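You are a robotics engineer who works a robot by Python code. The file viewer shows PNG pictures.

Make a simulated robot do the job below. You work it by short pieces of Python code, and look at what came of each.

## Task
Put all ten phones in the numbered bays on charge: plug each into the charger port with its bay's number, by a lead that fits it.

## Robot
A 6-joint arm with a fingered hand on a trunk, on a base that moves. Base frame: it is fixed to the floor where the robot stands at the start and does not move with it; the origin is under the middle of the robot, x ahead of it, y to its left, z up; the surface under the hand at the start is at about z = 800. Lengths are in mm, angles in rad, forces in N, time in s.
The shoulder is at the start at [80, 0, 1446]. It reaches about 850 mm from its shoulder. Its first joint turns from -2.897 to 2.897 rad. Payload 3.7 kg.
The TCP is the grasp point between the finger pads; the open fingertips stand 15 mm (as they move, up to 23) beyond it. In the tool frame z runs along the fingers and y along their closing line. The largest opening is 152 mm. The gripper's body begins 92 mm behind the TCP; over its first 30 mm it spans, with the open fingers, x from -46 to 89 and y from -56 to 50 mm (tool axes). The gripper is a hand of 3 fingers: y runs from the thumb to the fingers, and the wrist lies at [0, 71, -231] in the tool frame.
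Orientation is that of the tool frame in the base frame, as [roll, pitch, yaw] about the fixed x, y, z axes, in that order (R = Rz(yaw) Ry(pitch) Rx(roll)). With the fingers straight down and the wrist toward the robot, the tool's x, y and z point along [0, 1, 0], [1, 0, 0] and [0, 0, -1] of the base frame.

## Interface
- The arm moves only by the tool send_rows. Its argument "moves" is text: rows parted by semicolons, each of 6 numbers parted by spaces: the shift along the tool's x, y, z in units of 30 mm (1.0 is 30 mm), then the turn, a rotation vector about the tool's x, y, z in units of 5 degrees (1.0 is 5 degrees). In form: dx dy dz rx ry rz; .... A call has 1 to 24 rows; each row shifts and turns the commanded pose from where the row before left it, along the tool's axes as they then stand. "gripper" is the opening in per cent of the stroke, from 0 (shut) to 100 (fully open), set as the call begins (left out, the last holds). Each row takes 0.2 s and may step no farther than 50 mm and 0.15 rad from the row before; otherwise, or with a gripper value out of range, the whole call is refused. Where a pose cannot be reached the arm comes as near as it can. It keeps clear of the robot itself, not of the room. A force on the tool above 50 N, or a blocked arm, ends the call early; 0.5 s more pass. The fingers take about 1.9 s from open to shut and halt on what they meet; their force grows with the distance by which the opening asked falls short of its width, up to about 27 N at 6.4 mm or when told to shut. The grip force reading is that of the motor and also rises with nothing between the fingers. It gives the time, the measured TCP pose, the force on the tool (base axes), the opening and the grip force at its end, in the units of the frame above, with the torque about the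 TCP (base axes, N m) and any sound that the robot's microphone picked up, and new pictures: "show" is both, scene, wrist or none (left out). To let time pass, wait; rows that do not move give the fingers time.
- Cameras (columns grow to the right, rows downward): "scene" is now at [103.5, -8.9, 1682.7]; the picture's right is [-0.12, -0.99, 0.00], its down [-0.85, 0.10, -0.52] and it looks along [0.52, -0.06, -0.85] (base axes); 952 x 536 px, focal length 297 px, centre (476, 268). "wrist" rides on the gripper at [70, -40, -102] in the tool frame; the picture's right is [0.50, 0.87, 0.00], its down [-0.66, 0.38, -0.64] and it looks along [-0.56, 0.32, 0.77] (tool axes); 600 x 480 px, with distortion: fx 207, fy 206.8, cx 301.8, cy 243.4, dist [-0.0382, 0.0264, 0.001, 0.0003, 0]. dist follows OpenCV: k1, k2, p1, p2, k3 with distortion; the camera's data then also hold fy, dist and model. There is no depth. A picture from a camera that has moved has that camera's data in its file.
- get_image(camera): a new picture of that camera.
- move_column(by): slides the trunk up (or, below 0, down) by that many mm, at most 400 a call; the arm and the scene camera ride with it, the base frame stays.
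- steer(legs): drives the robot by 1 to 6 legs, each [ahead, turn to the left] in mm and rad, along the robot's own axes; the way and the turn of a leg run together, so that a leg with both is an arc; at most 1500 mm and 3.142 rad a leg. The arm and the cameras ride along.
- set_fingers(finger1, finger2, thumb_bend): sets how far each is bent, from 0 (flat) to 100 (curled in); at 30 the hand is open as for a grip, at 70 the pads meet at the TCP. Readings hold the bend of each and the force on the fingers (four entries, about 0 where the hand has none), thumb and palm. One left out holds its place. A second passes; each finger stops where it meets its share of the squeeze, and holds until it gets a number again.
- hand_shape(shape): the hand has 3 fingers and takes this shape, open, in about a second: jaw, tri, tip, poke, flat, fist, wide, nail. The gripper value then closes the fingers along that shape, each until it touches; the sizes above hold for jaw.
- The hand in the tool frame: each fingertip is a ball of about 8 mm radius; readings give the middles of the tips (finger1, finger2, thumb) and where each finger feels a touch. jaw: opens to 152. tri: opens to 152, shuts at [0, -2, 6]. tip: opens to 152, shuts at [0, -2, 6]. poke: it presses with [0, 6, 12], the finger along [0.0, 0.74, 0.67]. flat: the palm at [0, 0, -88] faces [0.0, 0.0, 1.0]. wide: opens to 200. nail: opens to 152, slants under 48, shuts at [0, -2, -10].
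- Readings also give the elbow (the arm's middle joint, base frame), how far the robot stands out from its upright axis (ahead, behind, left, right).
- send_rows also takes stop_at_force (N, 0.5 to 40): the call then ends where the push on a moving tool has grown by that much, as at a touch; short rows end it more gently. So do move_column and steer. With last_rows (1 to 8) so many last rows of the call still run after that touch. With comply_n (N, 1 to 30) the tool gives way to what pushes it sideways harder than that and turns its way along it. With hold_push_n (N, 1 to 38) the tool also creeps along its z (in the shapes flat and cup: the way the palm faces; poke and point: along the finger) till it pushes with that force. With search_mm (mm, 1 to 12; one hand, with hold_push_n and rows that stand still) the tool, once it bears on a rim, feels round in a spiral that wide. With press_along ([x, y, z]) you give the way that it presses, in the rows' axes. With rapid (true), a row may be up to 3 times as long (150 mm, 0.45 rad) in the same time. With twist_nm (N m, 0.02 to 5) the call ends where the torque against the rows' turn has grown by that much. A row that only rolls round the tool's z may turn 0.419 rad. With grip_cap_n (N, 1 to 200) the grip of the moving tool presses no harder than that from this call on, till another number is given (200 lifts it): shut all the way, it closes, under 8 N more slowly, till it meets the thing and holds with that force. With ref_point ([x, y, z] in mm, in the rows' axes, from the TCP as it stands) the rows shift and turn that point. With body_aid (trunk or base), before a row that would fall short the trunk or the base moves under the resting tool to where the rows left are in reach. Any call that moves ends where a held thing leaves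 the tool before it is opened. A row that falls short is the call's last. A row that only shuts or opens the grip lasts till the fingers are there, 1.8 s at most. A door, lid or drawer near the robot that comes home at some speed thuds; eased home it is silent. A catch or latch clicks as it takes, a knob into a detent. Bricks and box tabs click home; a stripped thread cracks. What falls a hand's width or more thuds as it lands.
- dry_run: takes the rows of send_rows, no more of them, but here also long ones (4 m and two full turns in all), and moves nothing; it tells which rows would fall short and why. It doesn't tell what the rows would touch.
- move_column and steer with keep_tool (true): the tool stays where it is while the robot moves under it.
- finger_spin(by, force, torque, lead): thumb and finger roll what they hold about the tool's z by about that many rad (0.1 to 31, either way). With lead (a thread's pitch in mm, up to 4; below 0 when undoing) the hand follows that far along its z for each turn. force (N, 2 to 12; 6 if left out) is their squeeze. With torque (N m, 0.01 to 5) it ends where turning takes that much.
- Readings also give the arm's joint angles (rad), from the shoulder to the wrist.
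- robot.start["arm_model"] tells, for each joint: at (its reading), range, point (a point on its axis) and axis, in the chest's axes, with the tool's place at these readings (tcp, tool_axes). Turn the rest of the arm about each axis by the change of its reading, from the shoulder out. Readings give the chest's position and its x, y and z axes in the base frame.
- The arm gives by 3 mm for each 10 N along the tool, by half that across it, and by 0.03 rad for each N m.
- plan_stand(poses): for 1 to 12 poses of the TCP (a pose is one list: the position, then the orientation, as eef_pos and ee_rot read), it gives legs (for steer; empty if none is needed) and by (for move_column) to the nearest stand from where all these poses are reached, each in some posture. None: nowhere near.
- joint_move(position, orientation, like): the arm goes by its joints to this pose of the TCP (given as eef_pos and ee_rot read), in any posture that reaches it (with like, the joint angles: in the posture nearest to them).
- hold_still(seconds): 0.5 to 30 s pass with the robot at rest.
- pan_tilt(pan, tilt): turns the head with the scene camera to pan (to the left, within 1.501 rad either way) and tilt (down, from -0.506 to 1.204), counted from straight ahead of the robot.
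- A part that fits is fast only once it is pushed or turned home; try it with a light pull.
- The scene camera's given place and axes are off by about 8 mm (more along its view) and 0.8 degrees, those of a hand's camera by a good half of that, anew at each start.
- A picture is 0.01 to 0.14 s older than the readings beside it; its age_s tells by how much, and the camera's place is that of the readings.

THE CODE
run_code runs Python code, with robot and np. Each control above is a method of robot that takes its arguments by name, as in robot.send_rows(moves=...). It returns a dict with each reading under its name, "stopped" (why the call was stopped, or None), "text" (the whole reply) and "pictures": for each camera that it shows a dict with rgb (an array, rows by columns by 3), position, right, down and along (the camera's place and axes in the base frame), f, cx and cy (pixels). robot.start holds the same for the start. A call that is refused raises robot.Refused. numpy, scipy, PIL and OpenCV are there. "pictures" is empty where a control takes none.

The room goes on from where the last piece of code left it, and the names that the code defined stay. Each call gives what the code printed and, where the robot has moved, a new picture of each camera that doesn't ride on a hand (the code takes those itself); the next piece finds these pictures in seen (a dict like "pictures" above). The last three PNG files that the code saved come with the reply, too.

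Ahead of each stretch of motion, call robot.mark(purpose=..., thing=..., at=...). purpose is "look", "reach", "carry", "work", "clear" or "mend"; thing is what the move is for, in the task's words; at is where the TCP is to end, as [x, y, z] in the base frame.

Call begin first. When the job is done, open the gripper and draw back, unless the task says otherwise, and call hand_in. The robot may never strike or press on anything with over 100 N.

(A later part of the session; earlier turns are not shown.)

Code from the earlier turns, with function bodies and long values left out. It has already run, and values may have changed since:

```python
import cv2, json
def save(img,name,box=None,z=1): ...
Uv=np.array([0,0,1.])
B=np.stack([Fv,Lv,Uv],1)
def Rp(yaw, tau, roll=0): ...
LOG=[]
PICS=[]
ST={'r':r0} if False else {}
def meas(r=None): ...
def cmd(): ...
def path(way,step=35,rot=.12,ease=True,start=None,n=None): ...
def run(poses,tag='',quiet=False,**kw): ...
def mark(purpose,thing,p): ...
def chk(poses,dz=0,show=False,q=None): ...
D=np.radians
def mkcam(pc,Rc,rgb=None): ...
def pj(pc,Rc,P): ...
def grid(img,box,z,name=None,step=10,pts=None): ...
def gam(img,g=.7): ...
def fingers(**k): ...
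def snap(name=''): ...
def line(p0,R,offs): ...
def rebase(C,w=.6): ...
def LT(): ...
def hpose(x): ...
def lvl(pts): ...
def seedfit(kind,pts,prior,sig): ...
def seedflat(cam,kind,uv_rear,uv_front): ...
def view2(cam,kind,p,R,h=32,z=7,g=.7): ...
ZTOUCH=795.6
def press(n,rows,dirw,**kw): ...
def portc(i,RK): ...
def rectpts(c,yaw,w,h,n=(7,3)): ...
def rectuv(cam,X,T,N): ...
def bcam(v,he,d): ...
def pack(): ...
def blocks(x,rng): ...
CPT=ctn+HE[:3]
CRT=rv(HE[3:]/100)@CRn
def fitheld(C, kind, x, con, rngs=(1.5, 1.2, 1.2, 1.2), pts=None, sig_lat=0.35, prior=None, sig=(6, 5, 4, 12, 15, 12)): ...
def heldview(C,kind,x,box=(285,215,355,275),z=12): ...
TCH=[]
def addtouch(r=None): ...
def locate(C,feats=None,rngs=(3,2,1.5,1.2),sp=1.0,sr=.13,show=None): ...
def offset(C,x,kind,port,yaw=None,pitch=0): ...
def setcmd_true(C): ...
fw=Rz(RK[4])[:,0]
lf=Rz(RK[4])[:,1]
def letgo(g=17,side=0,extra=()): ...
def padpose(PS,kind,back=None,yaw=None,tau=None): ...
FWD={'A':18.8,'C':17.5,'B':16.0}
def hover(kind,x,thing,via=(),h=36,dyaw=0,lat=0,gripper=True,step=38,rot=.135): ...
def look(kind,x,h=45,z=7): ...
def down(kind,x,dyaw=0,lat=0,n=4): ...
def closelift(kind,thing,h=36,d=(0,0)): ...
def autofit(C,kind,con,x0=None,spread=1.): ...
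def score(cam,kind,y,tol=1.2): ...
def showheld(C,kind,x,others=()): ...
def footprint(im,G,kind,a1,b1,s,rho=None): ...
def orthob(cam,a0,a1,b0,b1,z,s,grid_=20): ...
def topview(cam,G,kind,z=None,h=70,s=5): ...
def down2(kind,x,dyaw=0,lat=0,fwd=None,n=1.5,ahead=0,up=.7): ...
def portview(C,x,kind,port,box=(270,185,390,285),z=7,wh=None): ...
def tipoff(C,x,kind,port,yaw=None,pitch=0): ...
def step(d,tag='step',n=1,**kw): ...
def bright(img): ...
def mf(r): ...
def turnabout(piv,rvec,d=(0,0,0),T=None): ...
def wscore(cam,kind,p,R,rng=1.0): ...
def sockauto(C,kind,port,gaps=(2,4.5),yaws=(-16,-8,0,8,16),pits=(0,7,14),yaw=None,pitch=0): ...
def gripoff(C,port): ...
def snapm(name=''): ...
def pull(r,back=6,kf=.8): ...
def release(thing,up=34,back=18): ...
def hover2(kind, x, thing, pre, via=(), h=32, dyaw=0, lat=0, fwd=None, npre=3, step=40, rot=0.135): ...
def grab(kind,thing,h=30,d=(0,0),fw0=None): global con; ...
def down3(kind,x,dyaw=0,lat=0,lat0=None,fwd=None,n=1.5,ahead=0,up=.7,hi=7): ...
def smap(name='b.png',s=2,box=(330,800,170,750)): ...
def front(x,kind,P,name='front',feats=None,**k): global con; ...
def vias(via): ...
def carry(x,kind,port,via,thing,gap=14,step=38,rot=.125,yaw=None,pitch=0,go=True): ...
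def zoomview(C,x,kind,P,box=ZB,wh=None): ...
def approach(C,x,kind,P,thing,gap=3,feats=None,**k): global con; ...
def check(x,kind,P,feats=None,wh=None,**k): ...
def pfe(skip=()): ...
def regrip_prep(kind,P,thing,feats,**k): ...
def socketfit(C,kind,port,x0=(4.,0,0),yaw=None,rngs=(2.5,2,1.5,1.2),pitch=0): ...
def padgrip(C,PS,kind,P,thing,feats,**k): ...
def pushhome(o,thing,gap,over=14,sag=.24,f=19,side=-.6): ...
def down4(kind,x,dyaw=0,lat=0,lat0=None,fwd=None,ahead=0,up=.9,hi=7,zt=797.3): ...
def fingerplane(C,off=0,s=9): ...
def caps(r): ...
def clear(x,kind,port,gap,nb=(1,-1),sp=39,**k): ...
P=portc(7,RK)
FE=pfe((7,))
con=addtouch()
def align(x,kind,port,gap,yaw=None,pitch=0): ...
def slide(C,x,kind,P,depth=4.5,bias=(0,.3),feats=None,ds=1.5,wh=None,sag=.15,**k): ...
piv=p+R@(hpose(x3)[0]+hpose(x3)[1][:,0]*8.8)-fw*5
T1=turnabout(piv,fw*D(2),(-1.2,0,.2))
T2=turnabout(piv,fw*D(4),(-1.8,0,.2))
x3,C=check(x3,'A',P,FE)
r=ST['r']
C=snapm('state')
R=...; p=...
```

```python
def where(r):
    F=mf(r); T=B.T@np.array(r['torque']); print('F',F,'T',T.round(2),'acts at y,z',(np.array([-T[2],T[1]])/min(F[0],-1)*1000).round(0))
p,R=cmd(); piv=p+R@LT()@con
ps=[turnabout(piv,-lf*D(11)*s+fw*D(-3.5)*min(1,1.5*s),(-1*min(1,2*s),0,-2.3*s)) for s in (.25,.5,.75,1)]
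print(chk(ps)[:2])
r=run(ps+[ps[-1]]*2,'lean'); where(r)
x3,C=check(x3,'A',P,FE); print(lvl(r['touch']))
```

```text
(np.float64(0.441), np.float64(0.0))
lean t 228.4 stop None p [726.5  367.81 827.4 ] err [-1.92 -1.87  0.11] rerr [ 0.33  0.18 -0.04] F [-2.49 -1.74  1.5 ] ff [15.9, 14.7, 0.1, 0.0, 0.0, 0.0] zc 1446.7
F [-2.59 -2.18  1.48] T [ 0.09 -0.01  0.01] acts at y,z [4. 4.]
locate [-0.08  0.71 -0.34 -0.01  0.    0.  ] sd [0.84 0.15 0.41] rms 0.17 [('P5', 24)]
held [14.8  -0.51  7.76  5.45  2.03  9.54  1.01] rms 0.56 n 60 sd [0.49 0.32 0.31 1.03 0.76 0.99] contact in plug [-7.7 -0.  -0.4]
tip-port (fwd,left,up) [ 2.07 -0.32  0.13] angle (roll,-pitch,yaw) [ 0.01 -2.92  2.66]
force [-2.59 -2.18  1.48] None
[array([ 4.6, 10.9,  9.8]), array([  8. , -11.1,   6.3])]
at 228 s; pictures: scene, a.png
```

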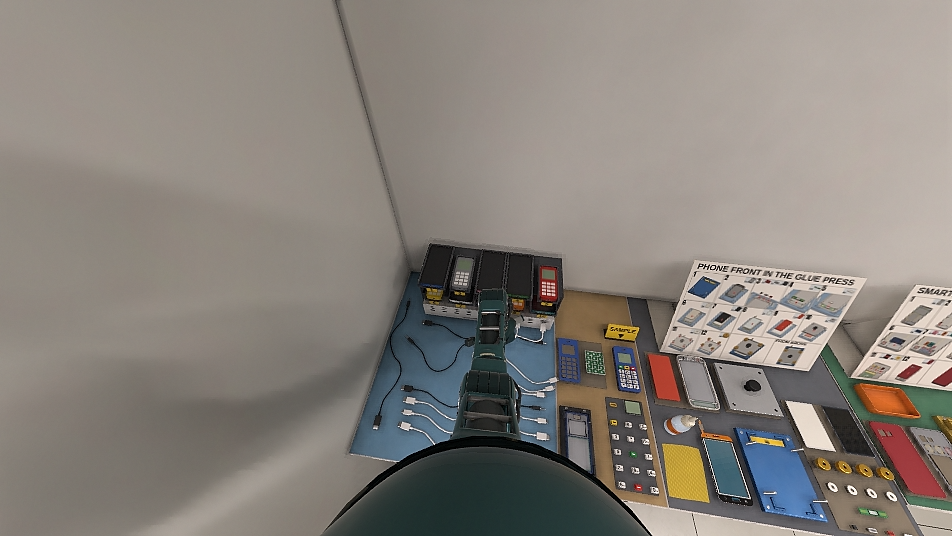

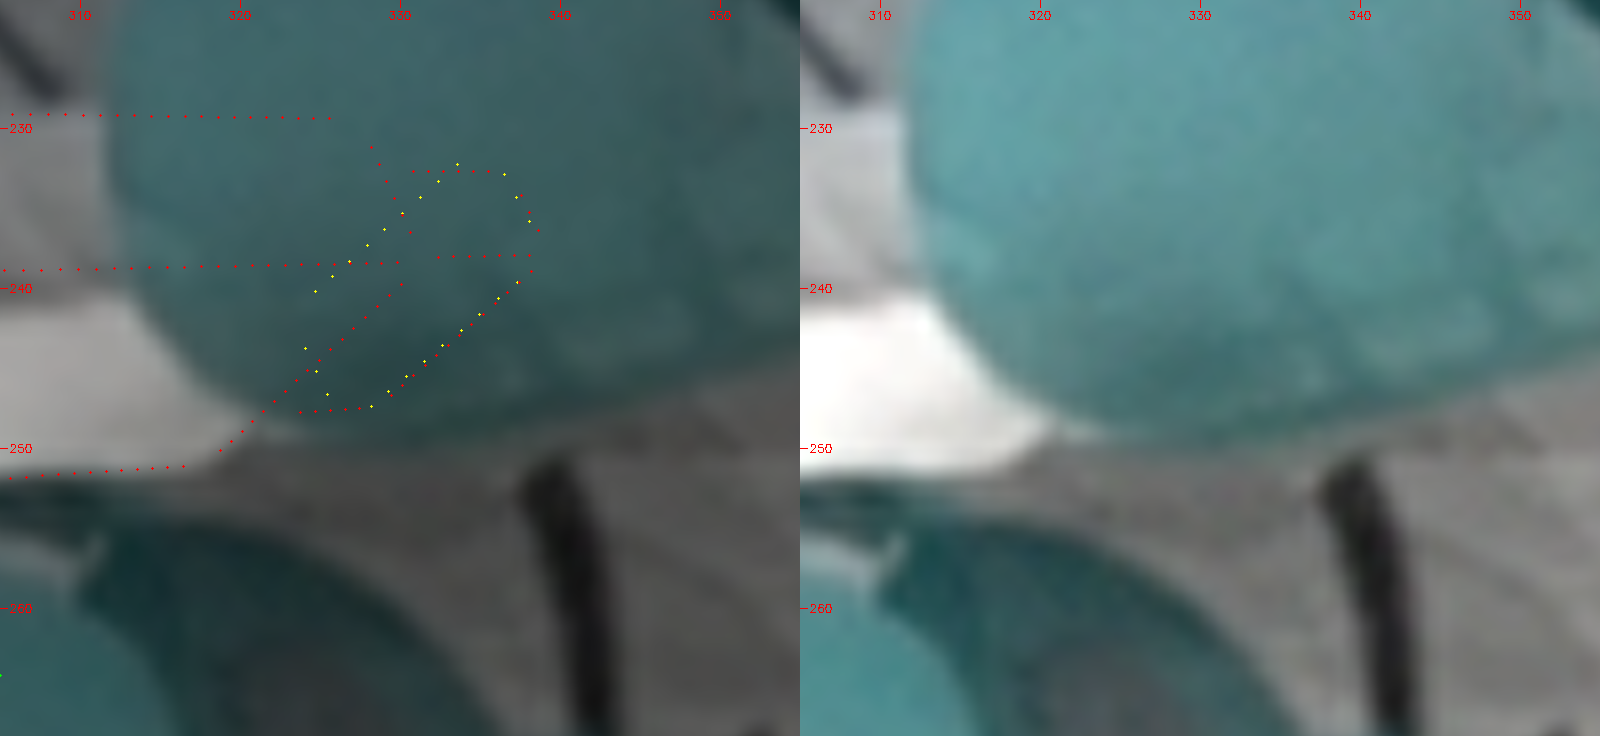

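```python
p,R=cmd(); piv=p+R@LT()@con
ps=[turnabout(piv,-lf*D(7)*s+fw*D(3)*s+Uv*D(2)*s,(d,0,.9*s)) for s,d in ((.33,0),(.66,.5),(1,1.2),(1,2.4),(1,3.6))]
r=run(ps+[ps[-1]]*2,'lean'); where(r)
x3=autofit(snapm('t'),'A',con,x0=x3+[0,0,-1,0,-6,0,0],spread=.6)
x3,C=check(x3,'A',P,FE); print(lvl(r['touch']))
```

```text
lean t 229.9 stop None p [727.5  368.94 827.6 ] err [-5.47 -0.92  0.17] rerr [ 0.36  0.11 -0.13] F [-4.75 -1.89 -1.3 ] ff [13.6, 15.8, 0.0, 0.0, 0.0, 0.0] zc 1446.7
F [-5.32 -1.82 -0.5 ] T [ 0.01 -0.02 -0.04] acts at y,z [-8.  4.]
[(20.3, [14.0, -0.8, 7.1, 2.5, -5.0, 13.5]), (20.2, [14.3, -0.7, 6.7, 3.5, -5.0, 8.3]), (20.2, [14.2, -0.7, 6.7, 3.3, -4.9, 8.5])]
held [13.2  -1.15  7.49  1.13 -4.66 13.33  1.04] rms 0.62 n 59 sd [0.65 0.34 0.35 1.12 0.65 0.72] contact in plug [-6.  -0.2 -0.9]
locate [ 0.34 -0.24 -0.42 -0.01  0.   -0.01] sd [0.54 0.16 0.24] rms 0.14 [('P4', 8), ('P5', 24)]
held [12.87 -1.29  7.7   0.47 -4.46 13.15  1.03] rms 0.6 n 61 sd [0.63 0.34 0.34 1.07 0.62 0.73] contact in plug [-5.7 -0.1 -1.1]
tip-port (fwd,left,up) [ 0.86 -1.48  1.13] angle (roll,-pitch,yaw) [ 6.9  -4.35 -1.17]
force [-5.32 -1.82 -0.5 ] None
[array([5.9, 6. , 9. ]), array([ 8.1, -9.4,  6.8])]
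at 230 s; pictures: scene, a.png
```

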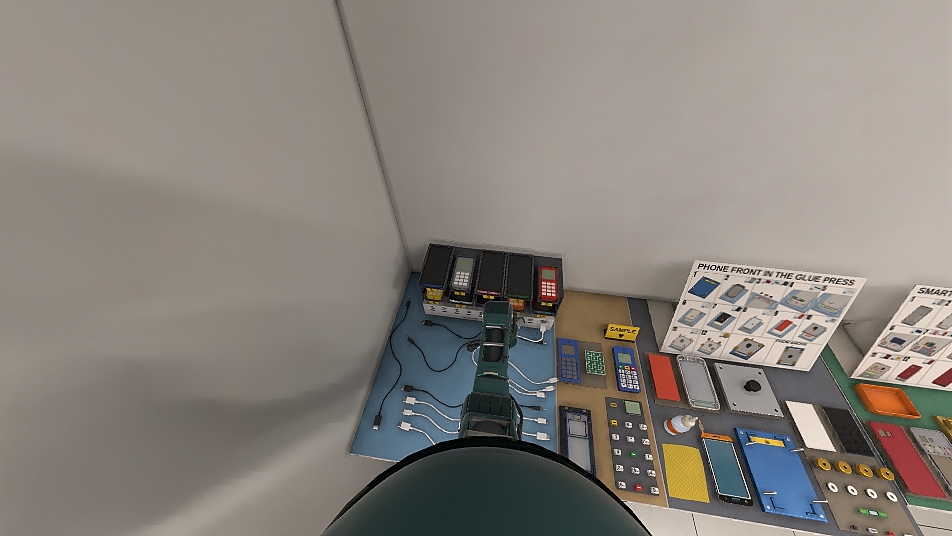

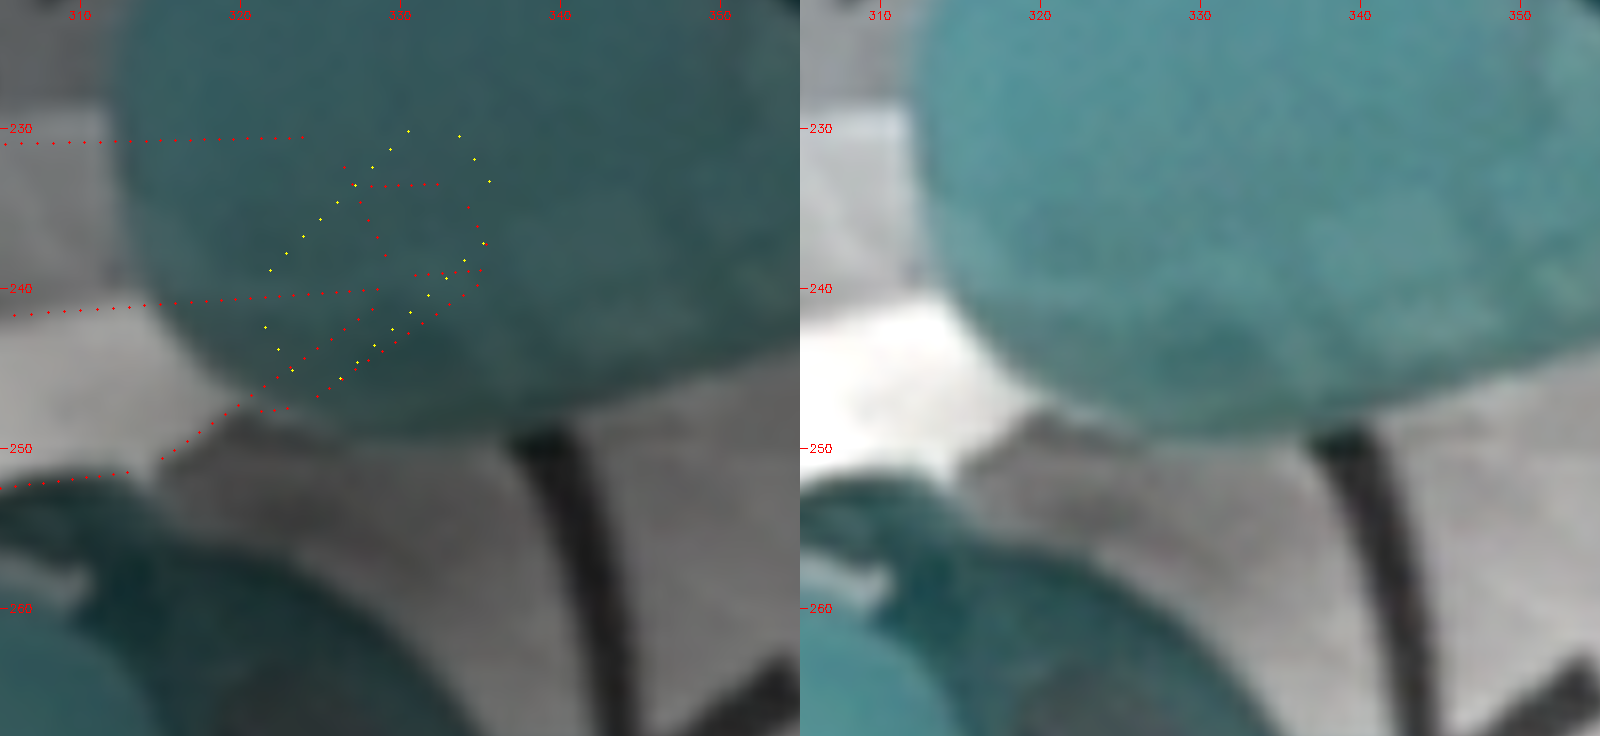

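```python
y,PS=sockauto(C,'A',P,gaps=(4,6,8),yaws=(-4,0,4),pits=(-4,0,4))
bx=(275,215,345,270)
save(np.hstack([view2(C['cam'],'A',*PS,h=34,z=12)[:816],grid(bright(C['rgb']),(272,206,340,274),12)]),'a.png'); print(C['T'][0],gripoff(C,P))
```

```text
[(46.5, [7.1, 2.0, 3.0, -0.0, 0.0, -0.1]), (45.5, [7.2, 2.4, 3.1, 0.0, 0.0, -0.1]), (45.5, [7.3, 2.2, 3.0, 0.0, 0.1, 0.1])]
[728.13 368.98 826.87] [-13.77  -1.5   -0.19]
at 230 s; pictures: a.png
```

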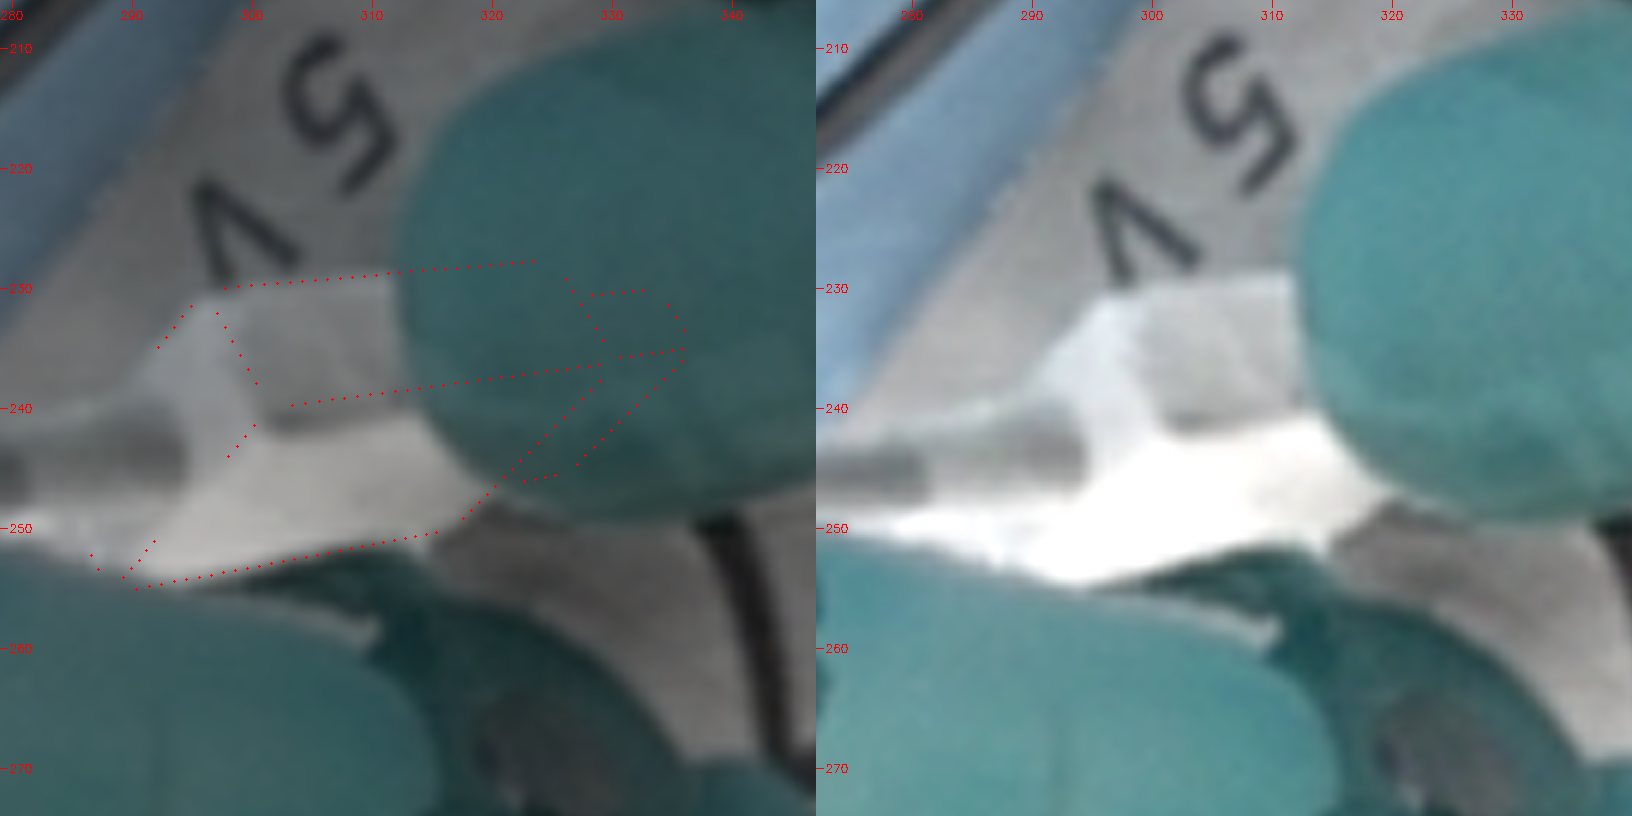

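```python
p,R=cmd(); piv=p+R@LT()@con
ps=[turnabout(piv,fw*D(-4.5)*s,(d,-1.1*s,.3*s)) for s,d in ((.4,-1.5),(.8,-1.5),(1,-1),(1,0))]
r=run(ps+[ps[-1]]*2,'roll'); where(r)
x3,C=check(x3,'A',P,FE); print(lvl(r['touch']))
y,PS=sockauto(C,'A',P,gaps=(4,6,8),yaws=(-3,3),pits=(-3,3))
save(np.hstack([view2(C['cam'],'A',*PS,h=34,z=12)[:816],grid(bright(C['rgb']),(272,206,340,274),12)]),'a.png'); print(C['T'][0],gripoff(C,P))
```

```text
roll t 231.2 stop None p [729.12 367.44 828.4 ] err [-3.84 -0.69  0.69] rerr [ 0.16  0.07 -0.27] F [-5.24 -1.38  0.5 ] ff [15.8, 16.0, 0.1, 0.0, 0.0, 0.0] zc 1446.7
F [-5.36 -0.6   0.3 ] T [ 0.05 -0.02 -0.04] acts at y,z [-7.  4.]
locate [-0.03  0.06 -0.6  -0.01  0.   -0.  ] sd [0.5  0.14 0.22] rms 0.14 [('P4', 5), ('P5', 24)]
held [13.1  -0.87  6.82  3.85 -7.29 12.35  1.01] rms 0.61 n 55 sd [0.66 0.37 0.35 1.69 0.8  1.  ] contact in plug [-6.  -0.1 -0.5]
tip-port (fwd,left,up) [ 2.33 -1.42  0.76] angle (roll,-pitch,yaw) [ 0.98 -0.98  1.58]
force [-5.36 -0.6   0.3 ] None
[array([ 4.5,  8. , 10.4]), array([  7.8, -10.1,   6.2])]
[(39.9, [5.3, 6.9, 0.3, -0.1, 0.1, -1.9]), (36.5, [9.9, 1.7, -2.7, 0.0, 0.1, 1.0]), (34.3, [6.9, -2.6, -4.0, -0.0, 0.1, 0.6])]
[729.2  367.56 827.87] [-13.53  -1.45   1.01]
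at 231 s; pictures: scene, a.png
```

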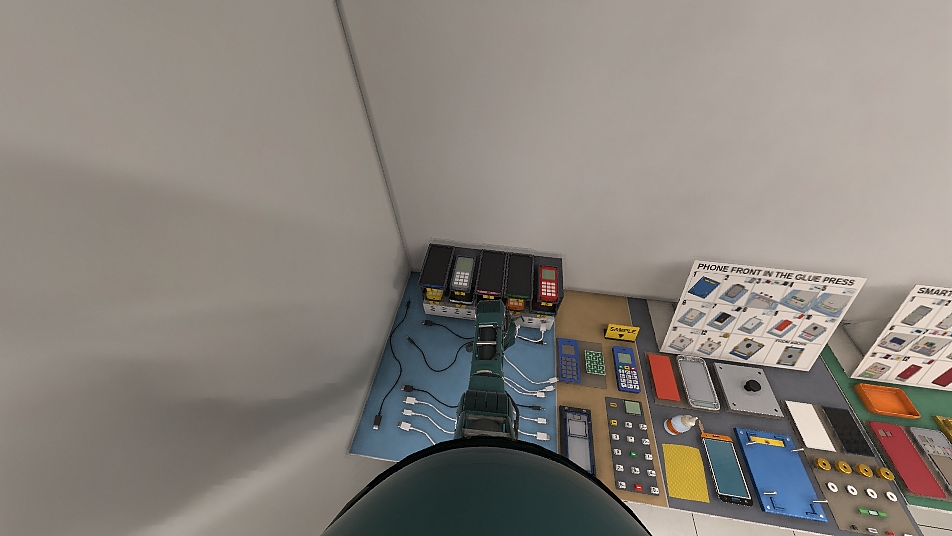

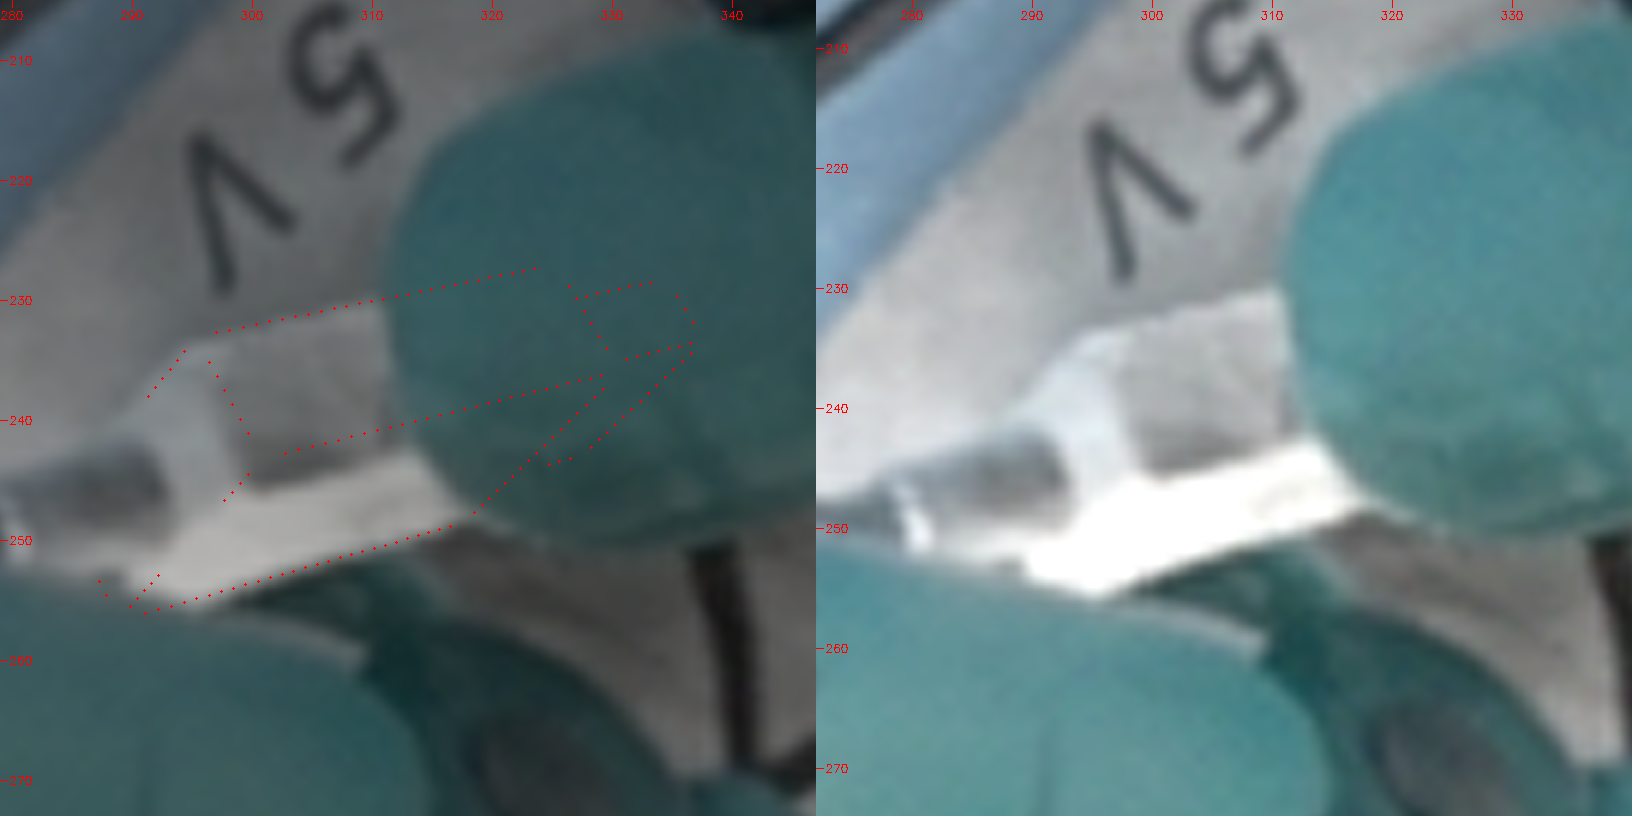

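```python
p,R=cmd()
r=run(line(p,R,[(0,.7,-.2),(.8,1.3,-.3),(1.2,1.3,-.3),(1.2,1.3,-.3),(1.2,1.3,-.3)]),'centre'); where(r)
C=snapm('in'); locate(C,FE); y,PS=sockauto(C,'A',P,gaps=(4,6),yaws=(-3,3),pits=(-3,3)); im1=view2(C['cam'],'A',*PS,h=34,z=12)[:816]; print(C['T'][0],gripoff(C,P))
x3=fitheld(C,'A',x3,con); offset(C,x3,'A',P)
save(np.hstack([im1,grid(bright(C['rgb']),(272,206,340,274),12)]),'a.png')
```

```text
centre t 232.3 stop None p [729.46 367.55 828.4 ] err [-4.7  -1.87  0.99] rerr [ 0.1   0.07 -0.45] F [-6.66 -2.56 -0.1 ] ff [15.3, 17.0, 0.0, 0.1, 0.0, 0.0] zc 1446.7
F [-6.82 -2.76  0.87] T [ 0.03 -0.03 -0.01] acts at y,z [-1.  5.]
locate [-0.07  0.23 -0.35 -0.    0.    0.  ] sd [0.49 0.14 0.22] rms 0.11 [('P4', 5), ('P5', 24)]
[(44.2, [7.3, 3.4, -1.7, -0.0, 0.1, -0.9]), (39.5, [3.7, 2.0, -2.4, -0.0, 0.0, -0.7]), (37.7, [11.5, -1.7, -3.9, 0.0, 0.1, 1.7])]
[729.41 367.68 827.88] [-13.25  -1.37   0.62]
held [12.86 -0.31  6.17  8.67 -8.98 10.81  1.01] rms 0.34 n 55 sd [1.1  0.49 0.32 2.33 1.72 1.12] contact in plug [-5.9 -0.  -0. ]
tip-port (fwd,left,up) [ 2.39 -0.26 -0.4 ] angle (roll,-pitch,yaw) [-1.35  1.56  5.75]
at 232 s; pictures: scene, a.png
```

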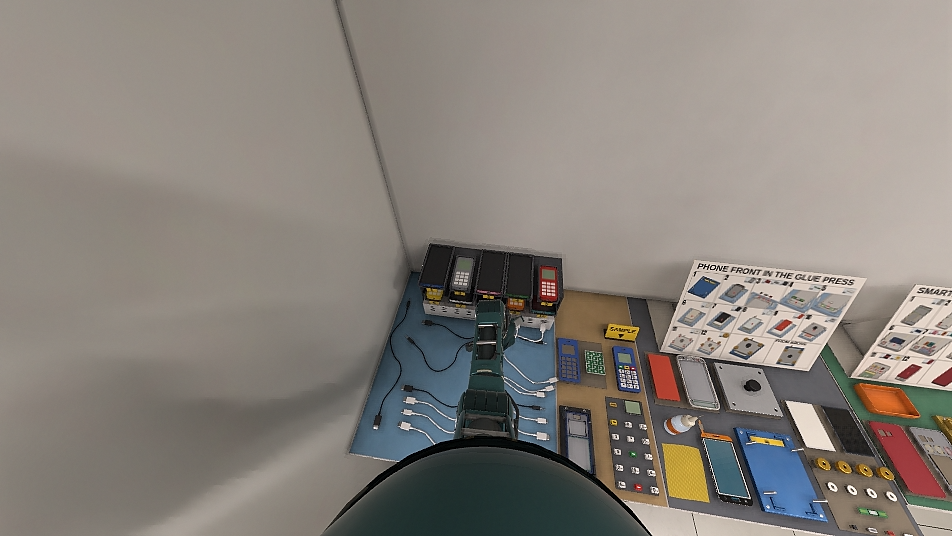

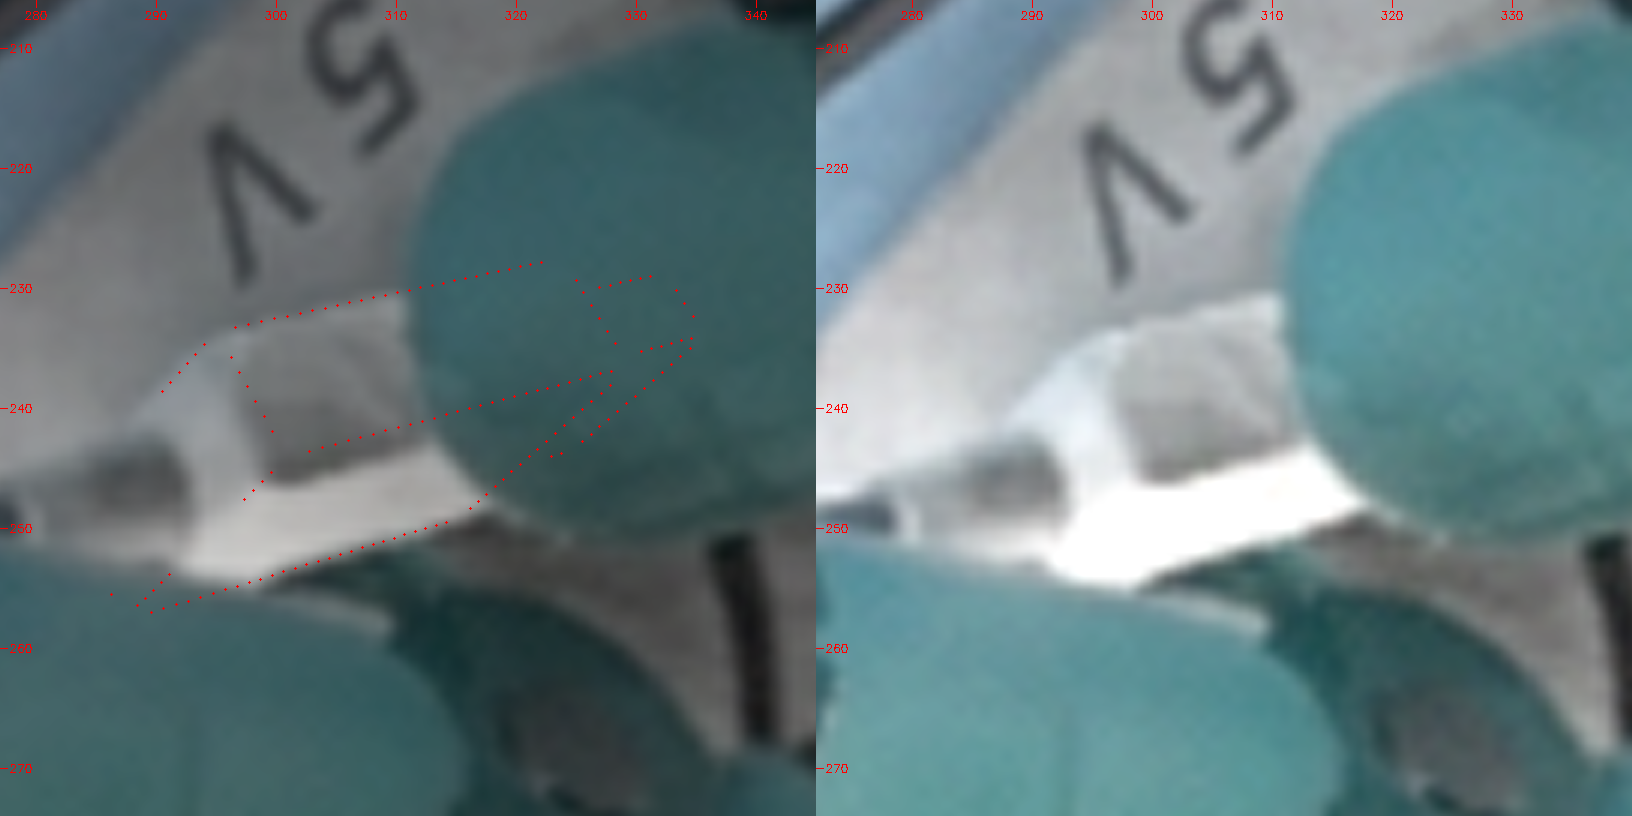

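```python
p,R=cmd(); mark('mend','USB plug into charger port 7',p+[-9,-1.4,0])
r=run(line(p,R,[(-3,-.8,0),(-6,-1.4,0),(-8.5,-1.4,0),(-8.5,-1.4,0),(-8.5,-1.4,0)]),'back'); where(r)
C=snapm('free'); locate(C,FE); TCH.clear(); con=addtouch(); print(con,lvl(r['touch']))
x3=autofit(C,'A',con,x0=x3,spread=.7); offset(C,x3,'A',P)
save(np.hstack([portview(C,x3,'A',P,box=(278,206,346,274),z=12),grid(bright(C['rgb']),(278,206,346,274),12)]),'a.png'); print(C['T'][0],gripoff(C,P))
```

```text
back t 233.4 stop None p [725.16 368.85 827.4 ] err [-0.5   0.83 -0.01] rerr [ 0.1   0.13 -0.17] F [-0.56 -0.07 -0.7 ] ff [11.4, 11.6, 0.1, 0.0, 0.0, 0.0] zc 1446.4
F [-0.11  0.02 -0.29] T [-0.02 -0.01 -0.01] acts at y,z [-10.  10.]
locate [ 0.8  -1.2   0.06  0.    0.   -0.02] sd [0.56 0.15 0.23] rms 0.27 [('P4', 5), ('P5', 24)]
[ 6.67 -1.17  7.14] [array([5.4, 5.9, 8.9]), array([ 8. , -9. ,  5.4])]
[(29.8, [14.4, -0.1, 6.7, 6.5, 1.1, 11.0]), (28.9, [14.5, -0.1, 6.8, 6.6, 1.2, 11.0]), (28.9, [14.5, -0.1, 6.8, 6.5, 1.1, 11.0])]
held [14.47 -0.1   6.77  6.52  1.15 11.    1.02] rms 0.35 n 70 sd [0.53 0.33 0.31 1.03 0.88 0.86] contact in plug [-7.9 -0.1  0.6]
tip-port (fwd,left,up) [ 0.07 -0.38  2.24] angle (roll,-pitch,yaw) [-0.45 -8.74  5.9 ]
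[725.67 367.22 828.16] [-16.4   -2.54   0.34]
at 234 s; pictures: scene, a.png
```

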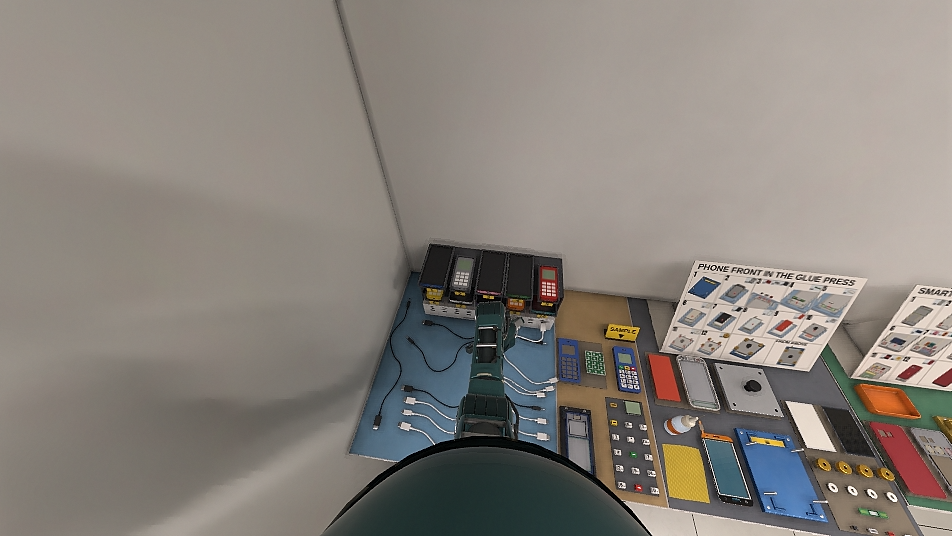

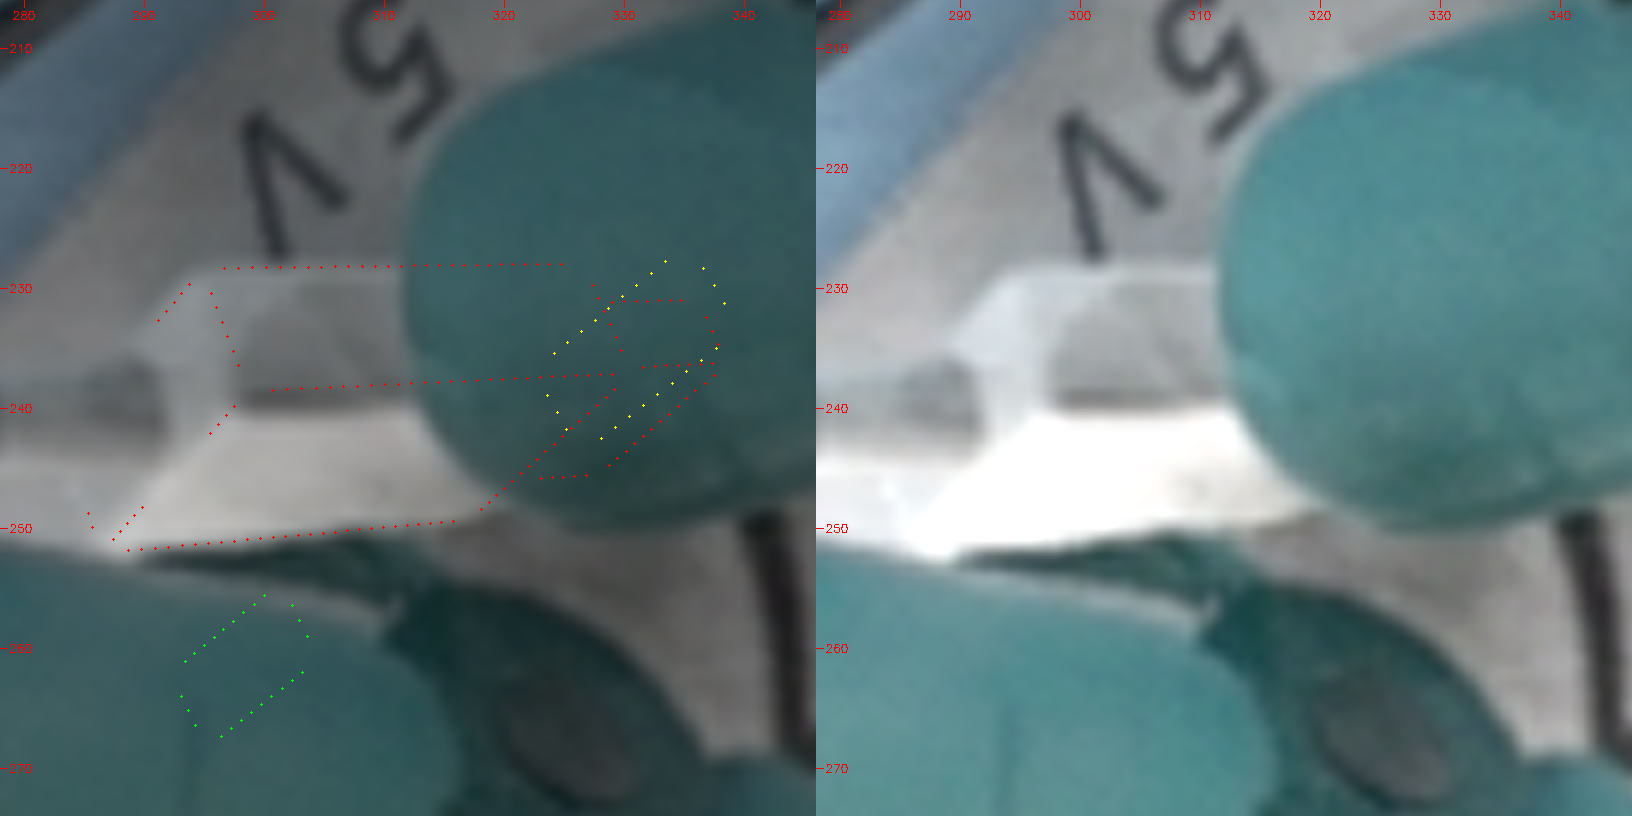

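```python
def thumbplane(C,off=8,s=8):
    yy=np.arange(-60,45,1/s); zz=np.arange(-75,15,1/s); Z,Y=np.meshgrid(zz,yy,indexing='ij')
    Pn=np.stack([np.full(Z.size,off),Y.ravel(),Z.ravel()],1); uv=pj(CPT,CRT,Pn).astype(np.float32)
    im=cv2.remap(gam(C['rgb'],.7),uv[:,0].reshape(Z.shape),uv[:,1].reshape(Z.shape),cv2.INTER_CUBIC)
    for r_ in range(-60,45,10):
        cv2.putText(im,str(r_),((r_+60)*s,12),0,.45,(255,0,0),1)
        for z_ in range(-70,15,10): cv2.circle(im,((r_+60)*s,(z_+75)*s),2,(255,0,0),-1)
    for z_ in range(-70,15,10): cv2.putText(im,str(z_),(4,(z_+75)*s),0,.45,(255,0,0),1)
    for tau,col in((30,(255,255,0)),(38,(0,255,0))):
        t=D(tau); p0=np.array([3.7,-2.6]); d=np.array([np.cos(t),np.sin(t)]); a,b=p0-70*d,p0+30*d
        cv2.line(im,(int((a[0]+60)*s),int((a[1]+75)*s)),(int((b[0]+60)*s),int((b[1]+75)*s)),col,1)
    return im
Cd=[c for c in PICS if c['name']=='down'][-1]
save(np.hstack([thumbplane(Cd,9),thumbplane(Cd,0)]),'a.png'); S=smap()
```

```text
at 234 s; pictures: a.png, b.png
```

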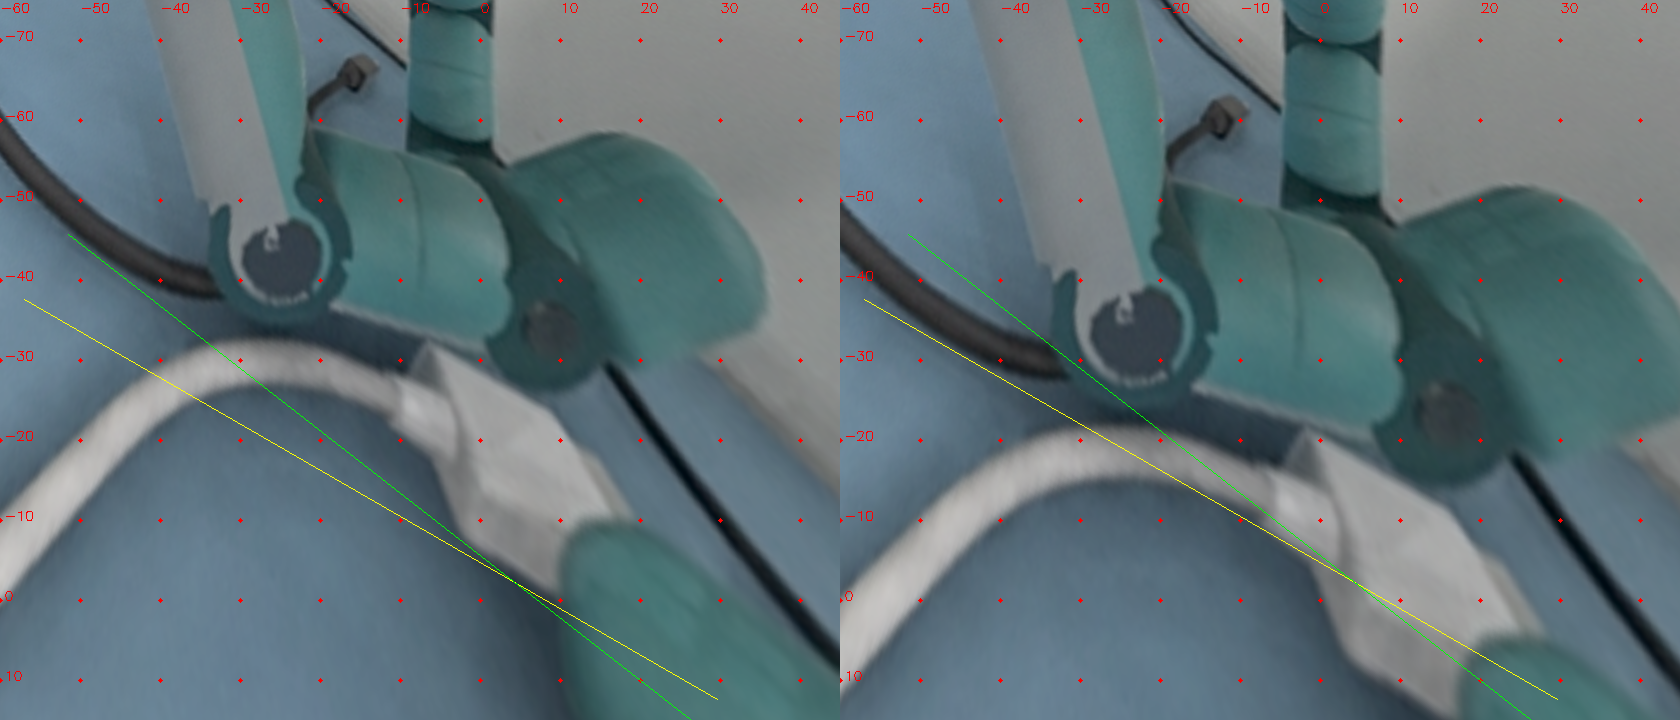

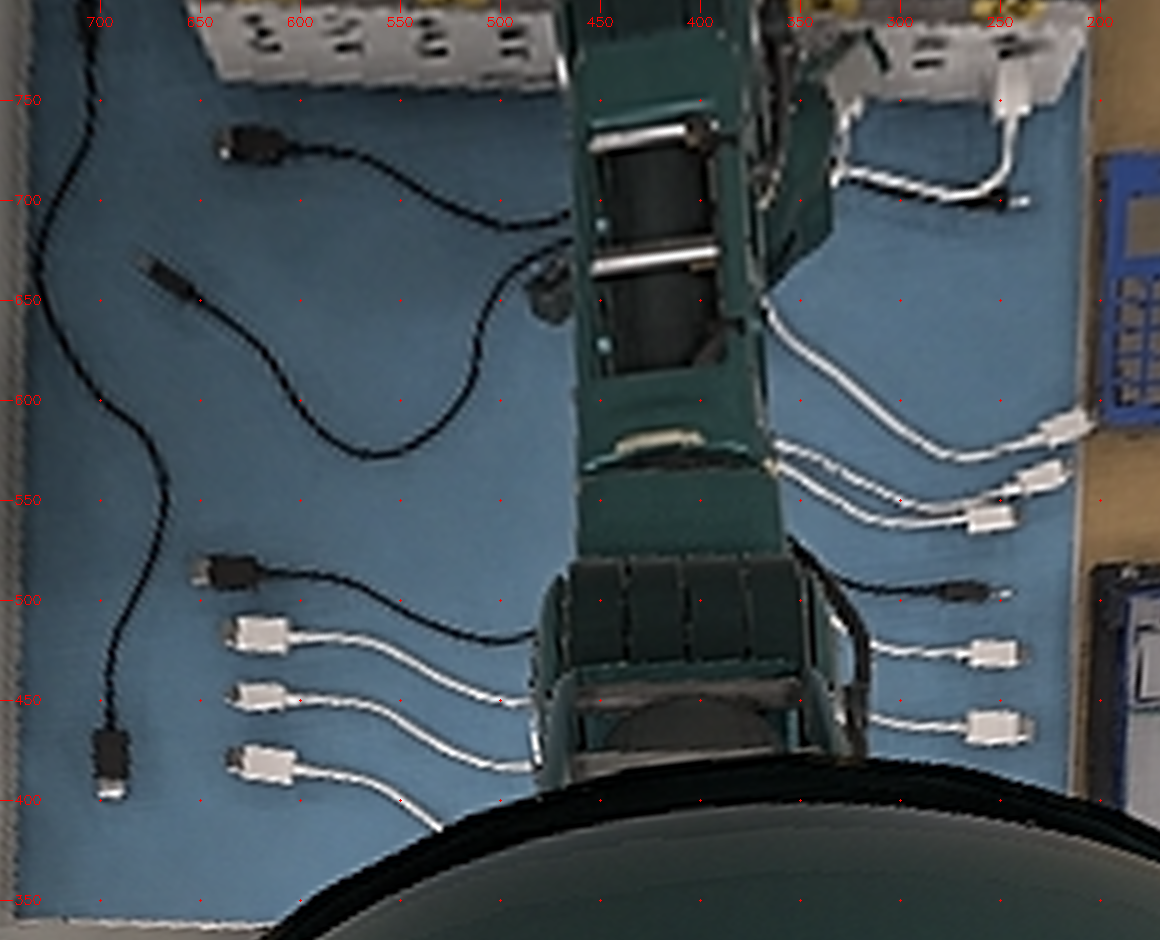

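```python
PT=D(34)
def gp(x,kind,dyaw=0,lat=0,fwd=None,tau=None):
    y=x[2]+dyaw; f=np.array([np.cos(x[2]),np.sin(x[2]),0]); l=np.array([-f[1],f[0],0]); f2=np.array([np.cos(y),np.sin(y),0])
    fw_=FWD[kind] if fwd is None else fwd
    con=np.array([x[0],x[1],ZTOUCH])-f*(fw_-7)+l*lat
    return con-7*f2,Rp(y,PT if tau is None else tau)
p,R=cmd(); tgt=np.array([646,570,799.]); Rl=Rp(D(76),D(30),D(-4)); mark('mend','USB plug of a white lead',tgt)
ps=path([(p-fw*14+Uv*10,R),(np.array([690,400,878.]),Rp(D(10),D(33))),(np.array([655,530,868.]),Rp(D(62),D(31))),(tgt+[0,-2,22],Rl),(tgt+[0,0,7],Rl)],step=36,rot=.125); print(len(ps),chk(ps)[:2])
r=run(ps,'over'); r=run(line(tgt,Rl,[(0,0,4),(0,0,1.5),(0,0,-.5)]),'lay',stop_at_force=2)
r=letgo(17); fingers(thumb_bend=100)
C=snap('hover'); rebase(C,.5); cam=mkcam(cmd()[0]+cmd()[1]@CPT,cmd()[1]@CRT,C['rgb']); C['cam']=cam
save(np.hstack([grid(gam(C['rgb'],.7),(250,160,370,260),7),topview(cam,(cmd()[0]+[0,12,0],cmd()[1]),'A')]),'a.png')
```

```text
15 (np.float64(0.233), np.float64(0.0))
over t 236.8 stop None p [643.38 570.96 807.4 ] err [-2.62  0.96  1.4 ] rerr [ 0.32 -0.15  0.23] F [0.31 0.4  2.6 ] ff [13.1, 11.3, 0.0, 0.0, 0.0, 0.0] zc 1446.5
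lay t 237.7 stop stopped in row 2: the force on the tool changed by as much as was asked; the commanded pose now lies on the row's line, as far along as the tool got p [643.7  570.71 807.  ] err [0. 0. 0.] rerr [0. 0. 0.] F [-0.92 -0.05  0.7 ] ff [14.8, 12.9, 0.0, 0.0, 0.0, 0.0] zc 1446.4
let go t 239.3 stop None p [642.95 558.14 836.5 ] err [ 1.7  -0.82  0.5 ] rerr [-0.06  0.01 -0.  ] F [-0.14  1.12  0.5 ] ff [0.1, 0.1, 0.0, 0.0, 0.0, 0.1] zc 1446.4
fingers None [69.0, 69.0, 99.0] [(21.6, -9.8), (21.7, -9.9), (-28.2, -39.2)] [0.0, 0.0, 0.0, 0.0, 0.0, 0.0]
at 241 s; pictures: scene, a.png
```

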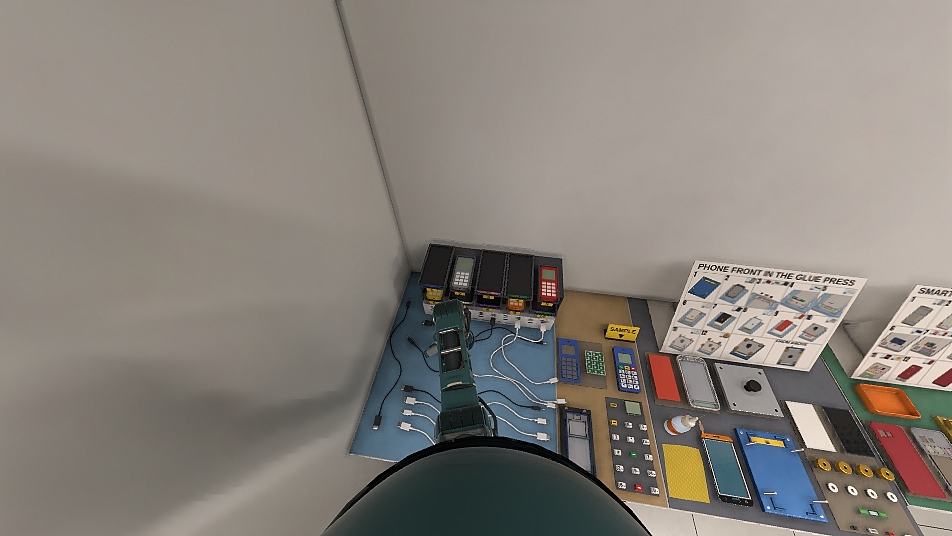

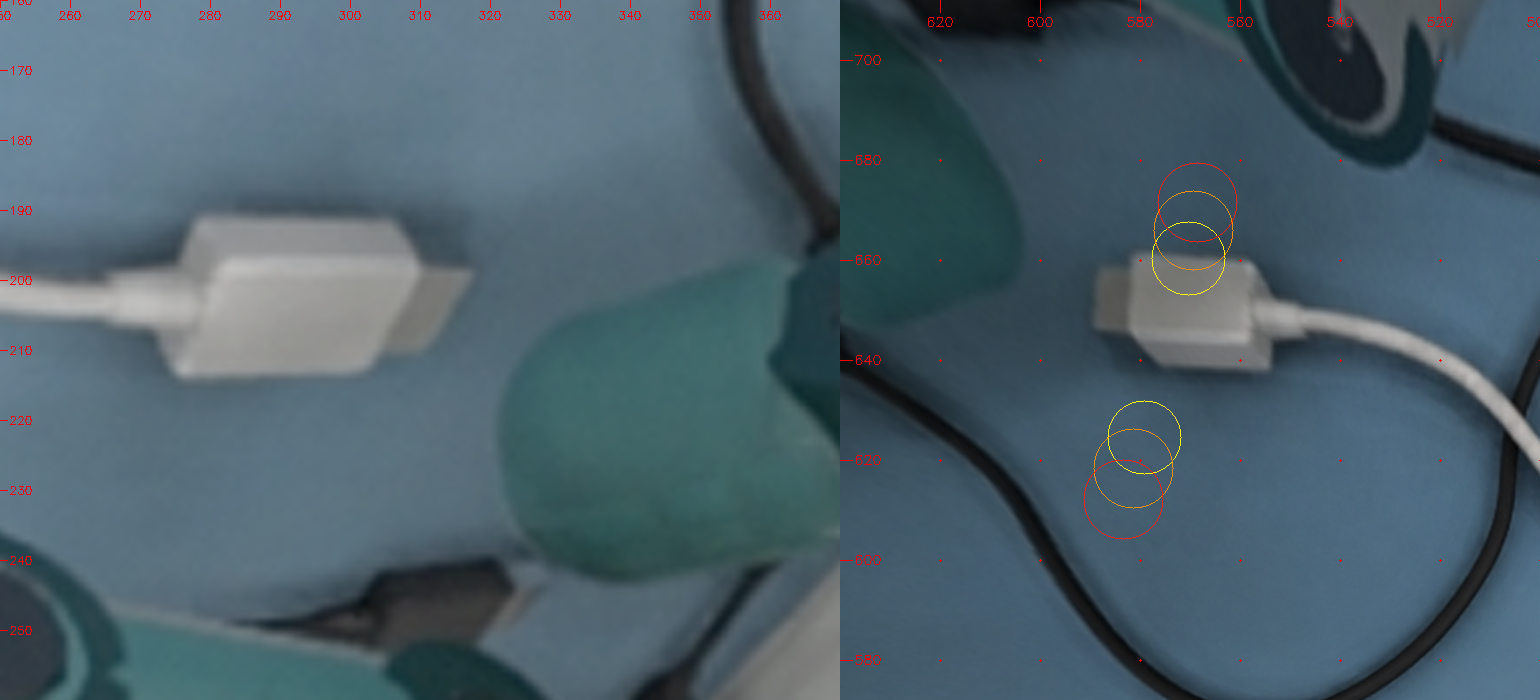

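```python
x5=look('A',seedflat(cam,'A',(278,205),(306.5,205))); S=smap(box=(380,800,130,700))
```

```text
plug [649.78 578.37] 86.3 shift [ 1.37 -0.05] 1.0 158 167
at 241 s; pictures: a.png, b.png
```

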